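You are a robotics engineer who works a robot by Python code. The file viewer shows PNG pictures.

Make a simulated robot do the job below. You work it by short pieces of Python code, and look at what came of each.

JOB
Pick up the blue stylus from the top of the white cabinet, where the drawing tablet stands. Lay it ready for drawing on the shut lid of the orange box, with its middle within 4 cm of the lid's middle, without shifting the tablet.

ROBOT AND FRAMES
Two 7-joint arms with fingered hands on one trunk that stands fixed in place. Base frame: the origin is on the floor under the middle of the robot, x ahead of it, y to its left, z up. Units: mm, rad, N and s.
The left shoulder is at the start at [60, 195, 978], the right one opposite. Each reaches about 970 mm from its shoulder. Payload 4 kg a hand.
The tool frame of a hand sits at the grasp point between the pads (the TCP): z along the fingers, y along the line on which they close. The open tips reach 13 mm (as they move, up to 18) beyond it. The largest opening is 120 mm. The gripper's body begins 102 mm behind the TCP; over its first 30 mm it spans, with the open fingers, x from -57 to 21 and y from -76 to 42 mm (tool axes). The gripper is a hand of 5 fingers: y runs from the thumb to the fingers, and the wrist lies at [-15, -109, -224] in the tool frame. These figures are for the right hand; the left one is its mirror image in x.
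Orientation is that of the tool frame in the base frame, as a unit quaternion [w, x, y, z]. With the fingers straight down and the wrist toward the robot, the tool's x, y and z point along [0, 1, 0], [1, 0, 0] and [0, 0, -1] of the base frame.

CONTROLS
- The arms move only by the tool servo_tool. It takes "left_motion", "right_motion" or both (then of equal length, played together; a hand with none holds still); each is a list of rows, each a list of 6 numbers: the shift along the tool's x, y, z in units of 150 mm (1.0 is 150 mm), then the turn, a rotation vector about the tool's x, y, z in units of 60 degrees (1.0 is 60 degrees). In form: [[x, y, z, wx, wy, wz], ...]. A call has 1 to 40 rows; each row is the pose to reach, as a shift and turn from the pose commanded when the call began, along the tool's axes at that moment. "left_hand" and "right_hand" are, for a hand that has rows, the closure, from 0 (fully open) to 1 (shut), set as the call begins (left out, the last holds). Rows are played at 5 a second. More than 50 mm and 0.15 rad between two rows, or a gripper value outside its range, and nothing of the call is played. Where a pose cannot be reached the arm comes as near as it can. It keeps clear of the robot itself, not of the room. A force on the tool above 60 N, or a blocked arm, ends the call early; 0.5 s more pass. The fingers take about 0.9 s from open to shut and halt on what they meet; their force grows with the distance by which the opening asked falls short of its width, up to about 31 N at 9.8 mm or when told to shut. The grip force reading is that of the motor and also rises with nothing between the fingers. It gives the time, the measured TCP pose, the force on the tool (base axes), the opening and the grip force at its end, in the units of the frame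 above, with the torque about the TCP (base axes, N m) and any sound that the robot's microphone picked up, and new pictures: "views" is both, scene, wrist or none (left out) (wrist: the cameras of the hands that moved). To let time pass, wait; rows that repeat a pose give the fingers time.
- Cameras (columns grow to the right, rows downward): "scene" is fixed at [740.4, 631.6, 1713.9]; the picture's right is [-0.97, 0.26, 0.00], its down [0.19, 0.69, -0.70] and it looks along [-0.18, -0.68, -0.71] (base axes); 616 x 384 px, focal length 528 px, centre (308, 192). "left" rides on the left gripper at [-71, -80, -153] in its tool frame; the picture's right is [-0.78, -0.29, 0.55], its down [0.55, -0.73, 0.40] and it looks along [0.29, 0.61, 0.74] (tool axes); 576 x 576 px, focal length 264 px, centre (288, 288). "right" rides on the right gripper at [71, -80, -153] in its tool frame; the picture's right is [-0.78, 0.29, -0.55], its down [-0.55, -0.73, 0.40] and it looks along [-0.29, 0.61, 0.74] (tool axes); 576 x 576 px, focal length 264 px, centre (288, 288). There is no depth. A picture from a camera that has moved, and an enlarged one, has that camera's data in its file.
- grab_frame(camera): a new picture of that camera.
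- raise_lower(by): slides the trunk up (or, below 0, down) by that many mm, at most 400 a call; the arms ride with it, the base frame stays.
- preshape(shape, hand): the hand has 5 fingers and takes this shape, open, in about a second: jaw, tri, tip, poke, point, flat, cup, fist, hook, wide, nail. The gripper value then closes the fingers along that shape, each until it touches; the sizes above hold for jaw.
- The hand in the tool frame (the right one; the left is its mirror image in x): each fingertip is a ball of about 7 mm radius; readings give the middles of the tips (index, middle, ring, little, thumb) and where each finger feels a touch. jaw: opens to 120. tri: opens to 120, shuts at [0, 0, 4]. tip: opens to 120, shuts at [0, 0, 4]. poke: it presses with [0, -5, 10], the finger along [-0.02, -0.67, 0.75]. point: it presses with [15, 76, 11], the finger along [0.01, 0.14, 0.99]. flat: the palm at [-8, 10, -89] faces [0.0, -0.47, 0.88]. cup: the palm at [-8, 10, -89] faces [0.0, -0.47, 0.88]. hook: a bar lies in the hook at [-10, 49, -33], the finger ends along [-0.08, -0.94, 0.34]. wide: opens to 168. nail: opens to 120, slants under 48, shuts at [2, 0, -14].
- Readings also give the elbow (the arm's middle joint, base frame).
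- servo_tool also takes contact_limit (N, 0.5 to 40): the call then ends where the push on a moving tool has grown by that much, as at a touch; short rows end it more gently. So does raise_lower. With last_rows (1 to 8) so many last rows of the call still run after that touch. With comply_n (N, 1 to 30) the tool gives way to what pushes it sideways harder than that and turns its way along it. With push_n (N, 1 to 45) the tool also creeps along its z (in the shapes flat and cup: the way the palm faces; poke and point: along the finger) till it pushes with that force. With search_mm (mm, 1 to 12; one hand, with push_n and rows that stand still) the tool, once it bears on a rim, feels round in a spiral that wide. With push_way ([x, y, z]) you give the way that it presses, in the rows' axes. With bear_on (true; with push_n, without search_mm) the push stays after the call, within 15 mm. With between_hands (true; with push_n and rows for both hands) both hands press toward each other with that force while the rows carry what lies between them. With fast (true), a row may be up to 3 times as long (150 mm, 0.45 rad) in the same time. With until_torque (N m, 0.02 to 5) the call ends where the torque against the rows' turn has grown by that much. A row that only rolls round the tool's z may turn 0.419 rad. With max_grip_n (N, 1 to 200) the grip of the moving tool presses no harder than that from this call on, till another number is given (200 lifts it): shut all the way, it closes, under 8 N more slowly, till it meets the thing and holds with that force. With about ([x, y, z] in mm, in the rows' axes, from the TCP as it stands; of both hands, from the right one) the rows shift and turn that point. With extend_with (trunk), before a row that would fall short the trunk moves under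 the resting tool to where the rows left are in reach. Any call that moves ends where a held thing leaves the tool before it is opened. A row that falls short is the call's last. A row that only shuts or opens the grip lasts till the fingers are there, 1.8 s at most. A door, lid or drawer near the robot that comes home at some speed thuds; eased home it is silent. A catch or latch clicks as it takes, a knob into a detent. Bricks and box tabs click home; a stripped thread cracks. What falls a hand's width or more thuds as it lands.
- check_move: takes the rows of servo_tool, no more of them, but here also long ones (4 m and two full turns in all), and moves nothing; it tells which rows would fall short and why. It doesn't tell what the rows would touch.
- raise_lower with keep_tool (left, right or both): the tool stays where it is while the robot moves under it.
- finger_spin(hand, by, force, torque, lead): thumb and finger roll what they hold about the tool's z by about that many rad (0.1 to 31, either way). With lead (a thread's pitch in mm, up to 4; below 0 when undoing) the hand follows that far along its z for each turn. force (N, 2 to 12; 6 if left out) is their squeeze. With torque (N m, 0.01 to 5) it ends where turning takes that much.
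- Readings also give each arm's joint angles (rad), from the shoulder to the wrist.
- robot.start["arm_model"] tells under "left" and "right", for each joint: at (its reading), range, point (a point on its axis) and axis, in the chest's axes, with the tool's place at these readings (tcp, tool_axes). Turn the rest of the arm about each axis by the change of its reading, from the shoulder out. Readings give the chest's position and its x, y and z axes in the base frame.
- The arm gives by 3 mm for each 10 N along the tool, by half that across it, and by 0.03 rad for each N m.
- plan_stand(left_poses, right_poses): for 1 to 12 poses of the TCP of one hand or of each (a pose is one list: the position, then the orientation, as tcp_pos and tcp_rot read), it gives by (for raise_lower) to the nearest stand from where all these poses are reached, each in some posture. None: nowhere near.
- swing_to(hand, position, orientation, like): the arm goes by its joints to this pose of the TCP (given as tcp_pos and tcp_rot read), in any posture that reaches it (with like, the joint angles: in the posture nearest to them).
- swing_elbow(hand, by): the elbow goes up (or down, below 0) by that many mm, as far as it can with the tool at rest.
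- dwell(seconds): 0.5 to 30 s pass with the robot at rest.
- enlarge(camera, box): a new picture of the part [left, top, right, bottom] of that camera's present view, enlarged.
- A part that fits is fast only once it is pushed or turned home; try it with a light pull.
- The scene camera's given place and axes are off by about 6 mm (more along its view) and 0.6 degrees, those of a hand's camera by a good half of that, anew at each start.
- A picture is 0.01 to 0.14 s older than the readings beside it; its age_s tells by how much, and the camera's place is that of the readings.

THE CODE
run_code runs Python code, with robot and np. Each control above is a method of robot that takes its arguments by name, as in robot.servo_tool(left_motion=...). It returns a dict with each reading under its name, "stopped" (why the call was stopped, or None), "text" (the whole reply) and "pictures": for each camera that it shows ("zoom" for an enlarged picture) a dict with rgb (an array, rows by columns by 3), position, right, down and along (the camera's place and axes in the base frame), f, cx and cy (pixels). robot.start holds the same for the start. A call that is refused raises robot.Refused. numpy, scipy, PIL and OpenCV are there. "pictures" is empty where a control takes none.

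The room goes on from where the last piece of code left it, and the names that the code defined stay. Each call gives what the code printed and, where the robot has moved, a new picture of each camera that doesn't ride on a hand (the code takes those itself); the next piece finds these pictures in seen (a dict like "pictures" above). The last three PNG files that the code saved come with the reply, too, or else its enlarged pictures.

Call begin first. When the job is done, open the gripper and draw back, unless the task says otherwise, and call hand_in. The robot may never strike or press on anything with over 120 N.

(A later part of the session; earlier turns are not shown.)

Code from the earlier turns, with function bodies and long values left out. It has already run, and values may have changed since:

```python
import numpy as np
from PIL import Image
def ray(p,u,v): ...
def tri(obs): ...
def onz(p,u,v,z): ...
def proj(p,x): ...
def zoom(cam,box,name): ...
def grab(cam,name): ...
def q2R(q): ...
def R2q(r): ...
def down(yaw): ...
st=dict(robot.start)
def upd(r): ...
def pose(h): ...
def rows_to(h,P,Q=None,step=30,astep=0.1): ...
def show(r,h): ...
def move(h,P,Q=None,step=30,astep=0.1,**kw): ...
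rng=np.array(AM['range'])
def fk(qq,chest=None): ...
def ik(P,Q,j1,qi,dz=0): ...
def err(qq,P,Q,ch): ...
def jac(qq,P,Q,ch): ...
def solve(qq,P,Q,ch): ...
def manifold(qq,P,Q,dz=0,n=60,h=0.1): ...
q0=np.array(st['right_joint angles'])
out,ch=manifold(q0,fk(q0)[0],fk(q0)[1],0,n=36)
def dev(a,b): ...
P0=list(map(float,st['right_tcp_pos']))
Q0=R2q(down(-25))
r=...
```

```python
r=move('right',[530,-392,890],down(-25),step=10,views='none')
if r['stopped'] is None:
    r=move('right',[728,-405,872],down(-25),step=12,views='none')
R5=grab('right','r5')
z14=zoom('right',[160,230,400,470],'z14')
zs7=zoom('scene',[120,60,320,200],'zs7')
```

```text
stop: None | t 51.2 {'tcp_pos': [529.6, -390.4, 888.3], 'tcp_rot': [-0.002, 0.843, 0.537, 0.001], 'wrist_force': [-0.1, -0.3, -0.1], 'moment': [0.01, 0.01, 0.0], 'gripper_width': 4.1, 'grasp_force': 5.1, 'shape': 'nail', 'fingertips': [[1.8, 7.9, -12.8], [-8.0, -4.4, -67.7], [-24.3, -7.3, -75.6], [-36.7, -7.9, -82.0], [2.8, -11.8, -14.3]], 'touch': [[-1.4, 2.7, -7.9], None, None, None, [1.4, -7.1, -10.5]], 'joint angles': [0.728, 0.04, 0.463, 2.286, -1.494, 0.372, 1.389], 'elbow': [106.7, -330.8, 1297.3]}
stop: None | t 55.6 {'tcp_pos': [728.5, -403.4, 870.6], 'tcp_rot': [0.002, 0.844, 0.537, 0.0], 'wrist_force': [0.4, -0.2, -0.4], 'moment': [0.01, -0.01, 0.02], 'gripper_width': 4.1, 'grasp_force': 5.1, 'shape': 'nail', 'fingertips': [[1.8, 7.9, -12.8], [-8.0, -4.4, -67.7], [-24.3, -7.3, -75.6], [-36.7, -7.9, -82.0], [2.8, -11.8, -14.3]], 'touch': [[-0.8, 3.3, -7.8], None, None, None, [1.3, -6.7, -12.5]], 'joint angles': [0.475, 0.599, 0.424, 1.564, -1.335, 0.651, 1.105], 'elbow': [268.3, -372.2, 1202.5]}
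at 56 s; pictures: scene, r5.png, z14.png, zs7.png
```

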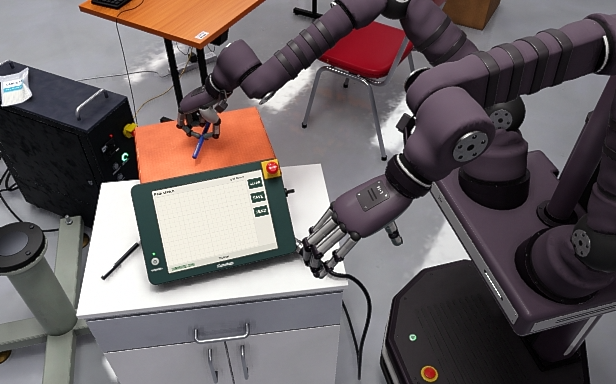

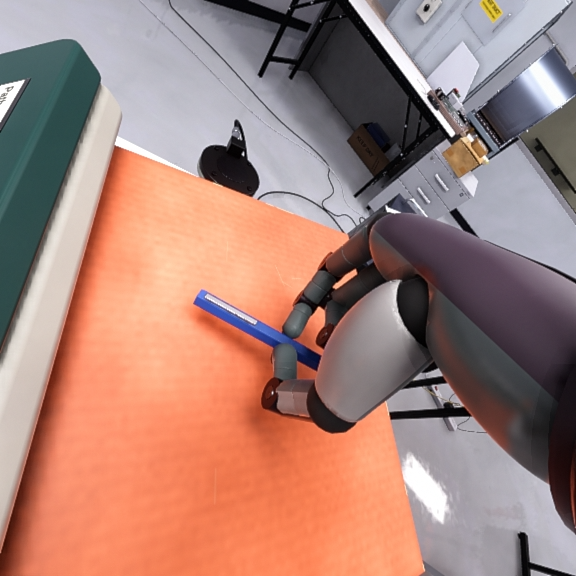

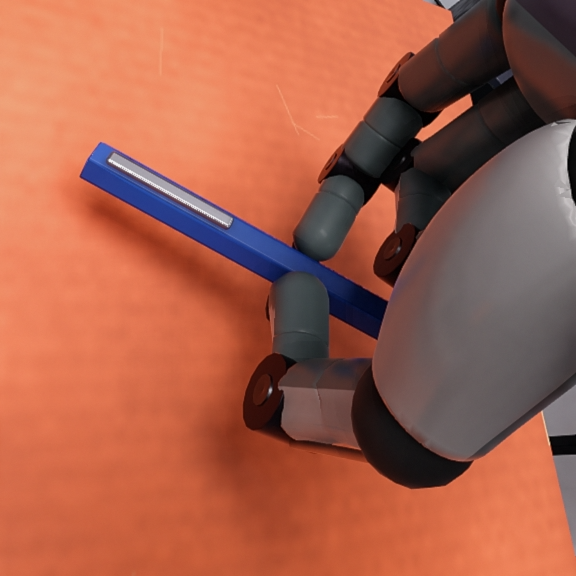

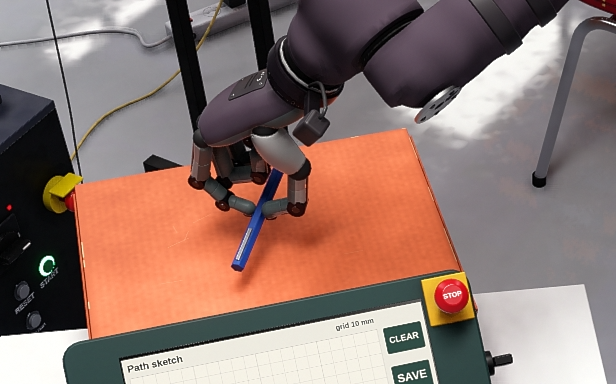

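```python
r=move('right',[728.5,-403.5,852],down(-25),step=6,views='none',contact_limit=2)
if r['stopped'] is None:
    rows=[[0,0,k*1.0/150,0,0,0] for k in range(1,27)]
    r=upd(robot.servo_tool(right_motion=rows,contact_limit=1.5,views='none'));show(r,'right')
r=upd(robot.dwell(seconds=1));show(r,'right')
z15=zoom('right',[160,230,400,470],'z15')
zs8=zoom('scene',[160,110,260,180],'zs8')
```

```text
stop: None | t 56.9 {'tcp_pos': [728.8, -404.2, 854.3], 'tcp_rot': [0.002, 0.844, 0.537, 0.0], 'wrist_force': [-0.8, 0.3, -0.4], 'moment': [0.01, -0.01, -0.04], 'gripper_width': 4.1, 'grasp_force': 4.9, 'shape': 'nail', 'fingertips': [[1.8, 7.9, -12.8], [-8.0, -4.4, -67.7], [-24.3, -7.3, -75.6], [-36.7, -7.9, -82.0], [2.8, -11.8, -14.3]], 'touch': [[-0.9, 2.6, -7.8], None, None, None, [0.8, -7.2, -11.4]], 'joint angles': [0.492, 0.62, 0.422, 1.581, -1.391, 0.628, 1.152], 'elbow': [271.3, -375.9, 1196.6]}
stop: stopped in row 20 (right hand): the force on the tool changed by as much as was asked; the commanded pose now lies on the row's line, as far along as the tool got | t 61.5 {'tcp_pos': [727.5, -405.0, 837.7], 'tcp_rot': [0.002, 0.844, 0.537, 0.0], 'wrist_force': [-0.8, -0.1, 1.7], 'moment': [0.03, -0.02, 0.03], 'gripper_width': 4.7, 'grasp_force': 4.5, 'shape': 'nail', 'fingertips': [[3.5, 7.9, -13.0], [-8.0, -4.4, -67.7], [-24.3, -7.3, -75.6], [-36.7, -7.9, -82.0], [2.8, -11.8, -14.3]], 'touch': [[0.7, 2.8, -9.2], None, None, None, [0.6, -7.0, -10.5]], 'joint angles': [0.489, 0.635, 0.394, 1.595, -1.433, 0.599, 1.199], 'elbow': [278.9, -375.4, 1189.4]}
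stop: None | t 62.5 {'tcp_pos': [727.6, -404.7, 837.7], 'tcp_rot': [0.002, 0.844, 0.537, 0.0], 'wrist_force': [0.0, 0.3, 1.9], 'mean force': [-0.21, -0.42, 1.11], 'moment': [0.04, 0.02, 0.02], 'gripper_width': 4.7, 'grasp_force': 5.4, 'shape': 'nail', 'fingertips': [[3.5, 7.9, -13.0], [-8.0, -4.4, -67.7], [-24.3, -7.3, -75.6], [-36.7, -7.9, -82.0], [2.8, -11.8, -14.3]], 'touch': [[1.0, 3.4, -9.1], None, None, None, [-0.1, -7.1, -10.2]], 'joint angles': [0.489, 0.635, 0.394, 1.597, -1.433, 0.599, 1.199], 'elbow': [278.9, -375.4, 1189.4]}
at 62 s; pictures: scene, z15.png, zs8.png
```

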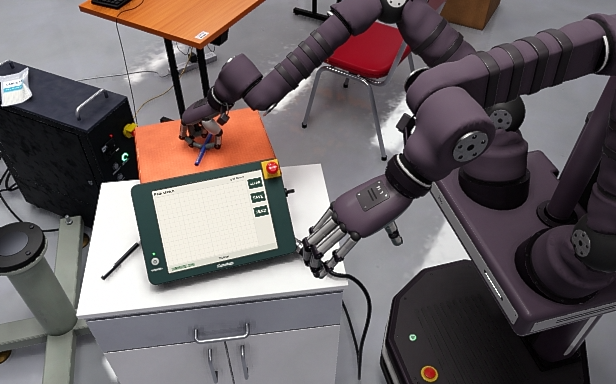

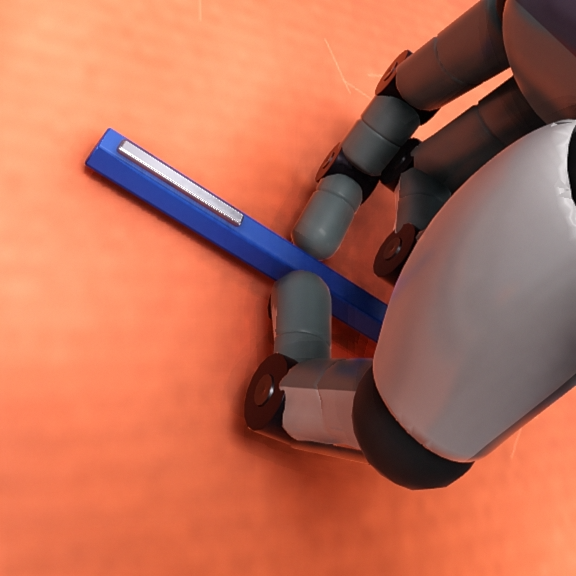

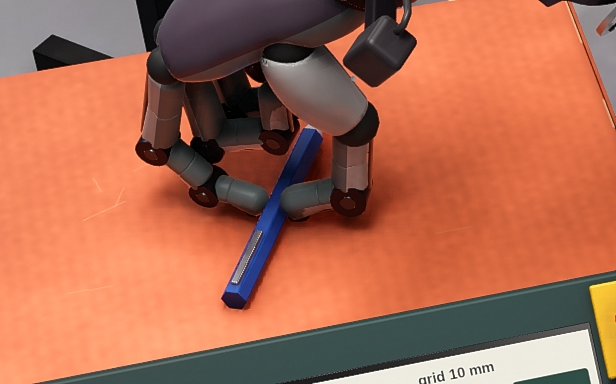

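```python
r=upd(robot.servo_tool(right_motion=[[0]*6]*4,right_hand=0.88,views='none'));show(r,'right')
r=upd(robot.servo_tool(right_motion=[[0]*6]*4,right_hand=0.76,views='none'));show(r,'right')
z16=zoom('right',[160,230,400,470],'z16')
r=upd(robot.servo_tool(right_motion=[[0,0,-k/150,0,0,0] for k in [3,7,14,24,36,50,65]],views='none'));show(r,'right')
z17=zoom('right',[130,230,370,470],'z17')
zs9=zoom('scene',[160,110,260,180],'zs9')
```

```text
stop: None | t 64.2 {'tcp_pos': [727.6, -404.7, 837.4], 'tcp_rot': [0.002, 0.844, 0.537, 0.0], 'wrist_force': [0.0, -0.1, -0.4], 'mean force': [-0.11, -0.26, 0.24], 'moment': [-0.01, -0.02, 0.0], 'gripper_width': 14.8, 'grasp_force': 0.0, 'shape': 'nail', 'fingertips': [[0.8, 14.1, -12.8], [-7.5, -7.8, -56.3], [-23.9, -10.1, -65.4], [-37.1, -11.4, -74.5], [0.8, -16.1, -13.6]], 'joint angles': [0.489, 0.637, 0.394, 1.597, -1.435, 0.599, 1.201], 'elbow': [278.9, -375.4, 1189.4]}
stop: None | t 65.5 {'tcp_pos': [727.6, -404.6, 837.4], 'tcp_rot': [0.002, 0.844, 0.537, 0.0], 'wrist_force': [0.7, -1.3, -1.1], 'mean force': [0.0, 0.19, 0.02], 'moment': [-0.01, -0.01, -0.04], 'gripper_width': 28.0, 'grasp_force': 0.2, 'shape': 'nail', 'fingertips': [[-0.4, 21.2, -12.8], [-7.5, -7.8, -56.3], [-24.3, -10.3, -64.6], [-37.1, -11.4, -74.5], [0.2, -21.7, -14.1]], 'joint angles': [0.489, 0.637, 0.394, 1.597, -1.435, 0.599, 1.201], 'elbow': [278.9, -375.4, 1189.4]}
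stop: None | t 67.4 {'tcp_pos': [727.4, -403.8, 902.4], 'tcp_rot': [0.0, 0.843, 0.537, -0.003], 'wrist_force': [0.4, 1.0, -0.8], 'moment': [0.0, 0.0, 0.02], 'gripper_width': 28.0, 'grasp_force': 0.1, 'shape': 'nail', 'fingertips': [[-0.4, 21.2, -12.8], [-7.5, -7.8, -56.3], [-24.3, -10.3, -64.6], [-37.1, -11.4, -74.5], [0.2, -21.7, -14.1]], 'joint angles': [0.475, 0.576, 0.469, 1.515, -1.25, 0.717, 1.012], 'elbow': [263.9, -369.7, 1208.1]}
at 67 s; pictures: scene, z16.png, z17.png, zs9.png
```

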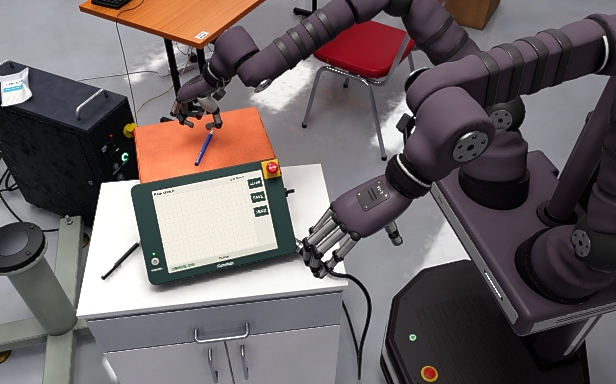

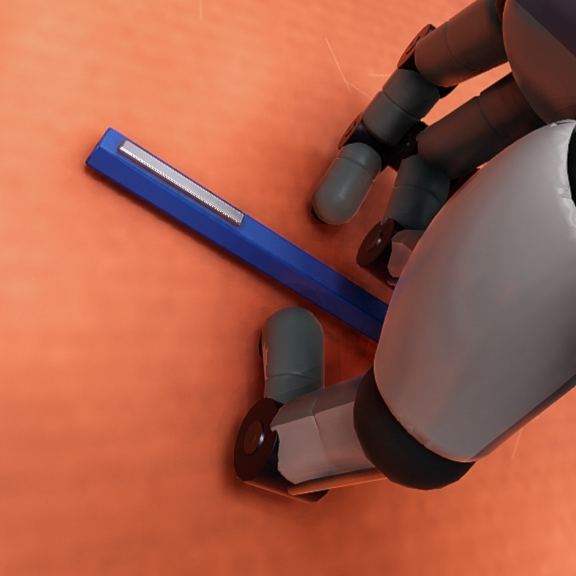

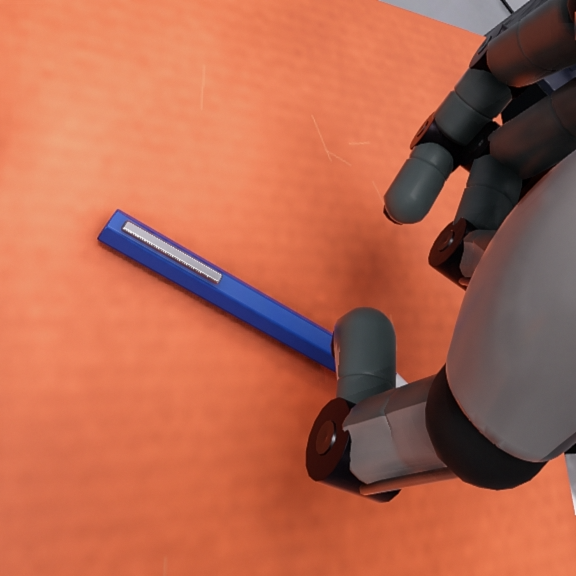

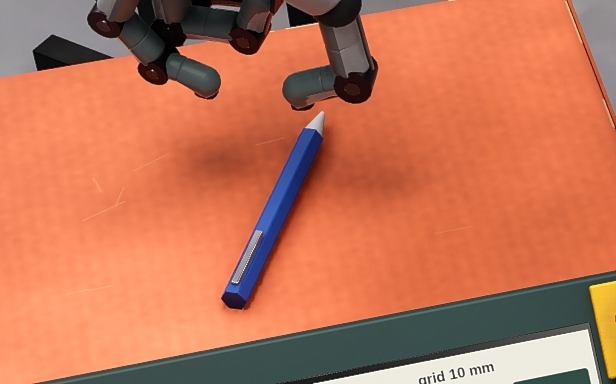

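```python
r=move('right',[660,-430,990],down(-20),step=20,views='none')
r=move('right',[470,-470,1020],down(-10),step=25,views='none',right_hand=0.0)
r=upd(robot.dwell(seconds=2))
zs10=zoom('scene',[160,110,260,180],'zs10')
R6=grab('right','r6')
S1=grab('scene','s1')
ze=zoom('scene',[60,90,380,330],'ze')
a=onz(zs10,233,299,850);b=onz(zs10,323,112,850);m=(a+b)/2
lid=(np.array([564,-266.2])+np.array([893,-541]))/2
print(a,b,m,lid,np.linalg.norm(m[:2]-lid))
import cv2
g0=cv2.cvtColor(np.array(Image.open('z.png')),cv2.COLOR_RGB2GRAY);g1=cv2.cvtColor(ze['rgb'],cv2.COLOR_RGB2GRAY)
for n,(x0,y0,x1,y1) in dict(tab_tl=(160,140,250,180),tab_bl=(185,255,280,315),tab_br=(380,235,440,280),box=(165,50,215,85),black=(112,240,180,308)).items():
    res=cv2.matchTemplate(g1[y0-10:y1+10,x0-10:x1+10],g0[y0:y1,x0:x1],cv2.TM_CCOEFF_NORMED);_,mx,_,loc=cv2.minMaxLoc(res);print(n,round(mx,3),loc[0]-10,loc[1]-10)
```

```text
stop: None | t 69.4 {'tcp_pos': [661.3, -430.1, 988.5], 'tcp_rot': [0.003, 0.817, 0.576, 0.0], 'wrist_force': [-0.2, 0.4, 0.0], 'moment': [0.02, -0.02, -0.02], 'gripper_width': 28.0, 'grasp_force': 0.0, 'shape': 'nail', 'fingertips': [[-0.4, 21.2, -12.8], [-7.5, -7.8, -56.3], [-24.3, -10.3, -64.6], [-37.1, -11.4, -74.5], [0.2, -21.7, -14.1]], 'joint angles': [0.613, 0.326, 0.578, 1.611, -0.969, 0.723, 0.689], 'elbow': [188.8, -369.1, 1257.0]}
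stop: None | t 72.4 {'tcp_pos': [469.7, -472.4, 1019.5], 'tcp_rot': [0.0, 0.769, 0.639, 0.0], 'wrist_force': [0.2, 0.0, 0.4], 'moment': [-0.01, 0.04, 0.0], 'gripper_width': 112.5, 'grasp_force': 0.0, 'shape': 'nail', 'fingertips': [[-0.2, 67.3, 5.5], [-7.5, -7.8, -56.3], [-24.3, -10.3, -64.6], [-37.1, -11.4, -74.5], [0.2, -66.2, 0.5]], 'joint angles': [0.906, -0.178, 0.513, 1.887, -0.087, 0.646, -0.25], 'elbow': [55.8, -282.8, 1321.2]}
[ 754.4 -351.9  850. ] [ 697.7 -472.5  850. ] [ 726.05 -412.2   850.  ] [ 728.5 -403.6] 8.942175350550874
tab_tl 0.999 0 0
tab_bl 1.0 0 0
tab_br 0.995 0 0
box 0.999 0 0
black 1.0 0 0
at 75 s; pictures: scene, r6.png, s1.png, ze.png
```

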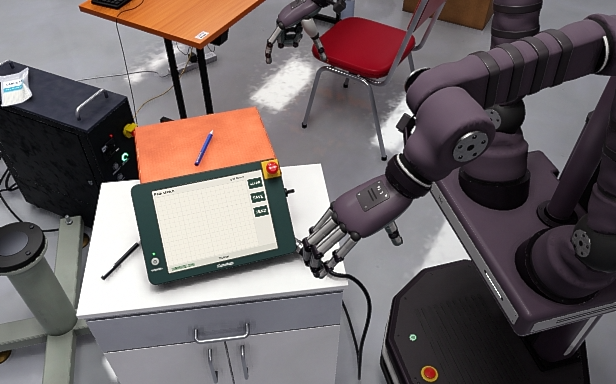

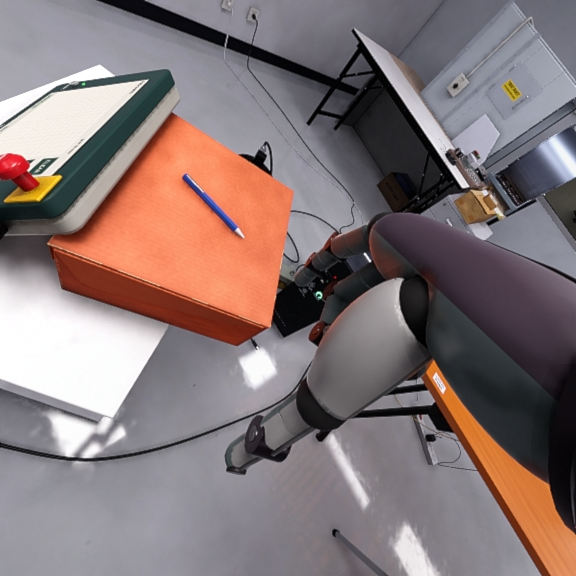

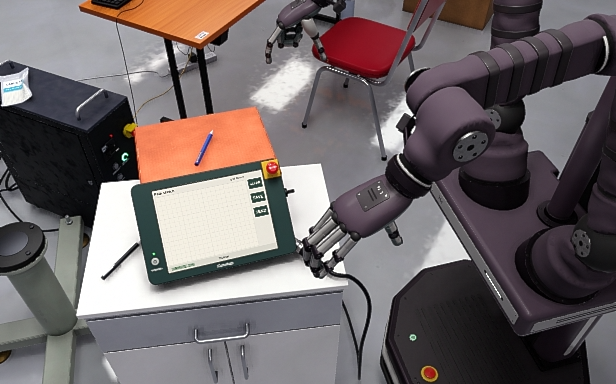

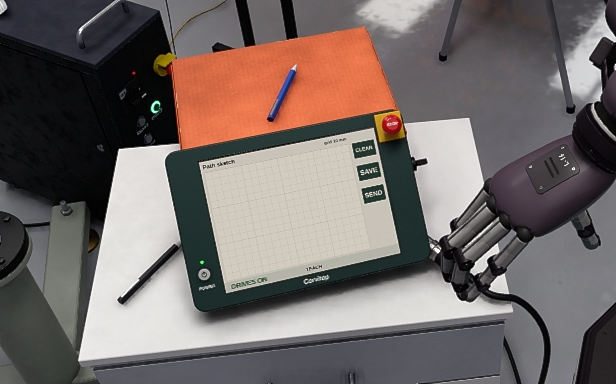

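```python
nl=onz(R6,48,244,843);fr=onz(R6,293,191,843);nr=onz(R6,271,326,843)
a=onz(R6,185,177,849);b=onz(R6,244,238,849)
print(nl,fr,nr,(nl+fr)/2,(a+b)/2,np.linalg.norm(((nl+fr)/2-(a+b)/2)[:2]))
```

```text
[ 562.  -269.4  843. ] [ 891.7 -537.2  843. ] [ 572.7 -548.5  843. ] [ 726.85 -403.3   843.  ] [ 725.7 -407.4  849. ] 4.2582273307093015
at 75 s; pictures: none, as the robot has not moved
```

Request:
hand_in()

```text
Handed in.
```

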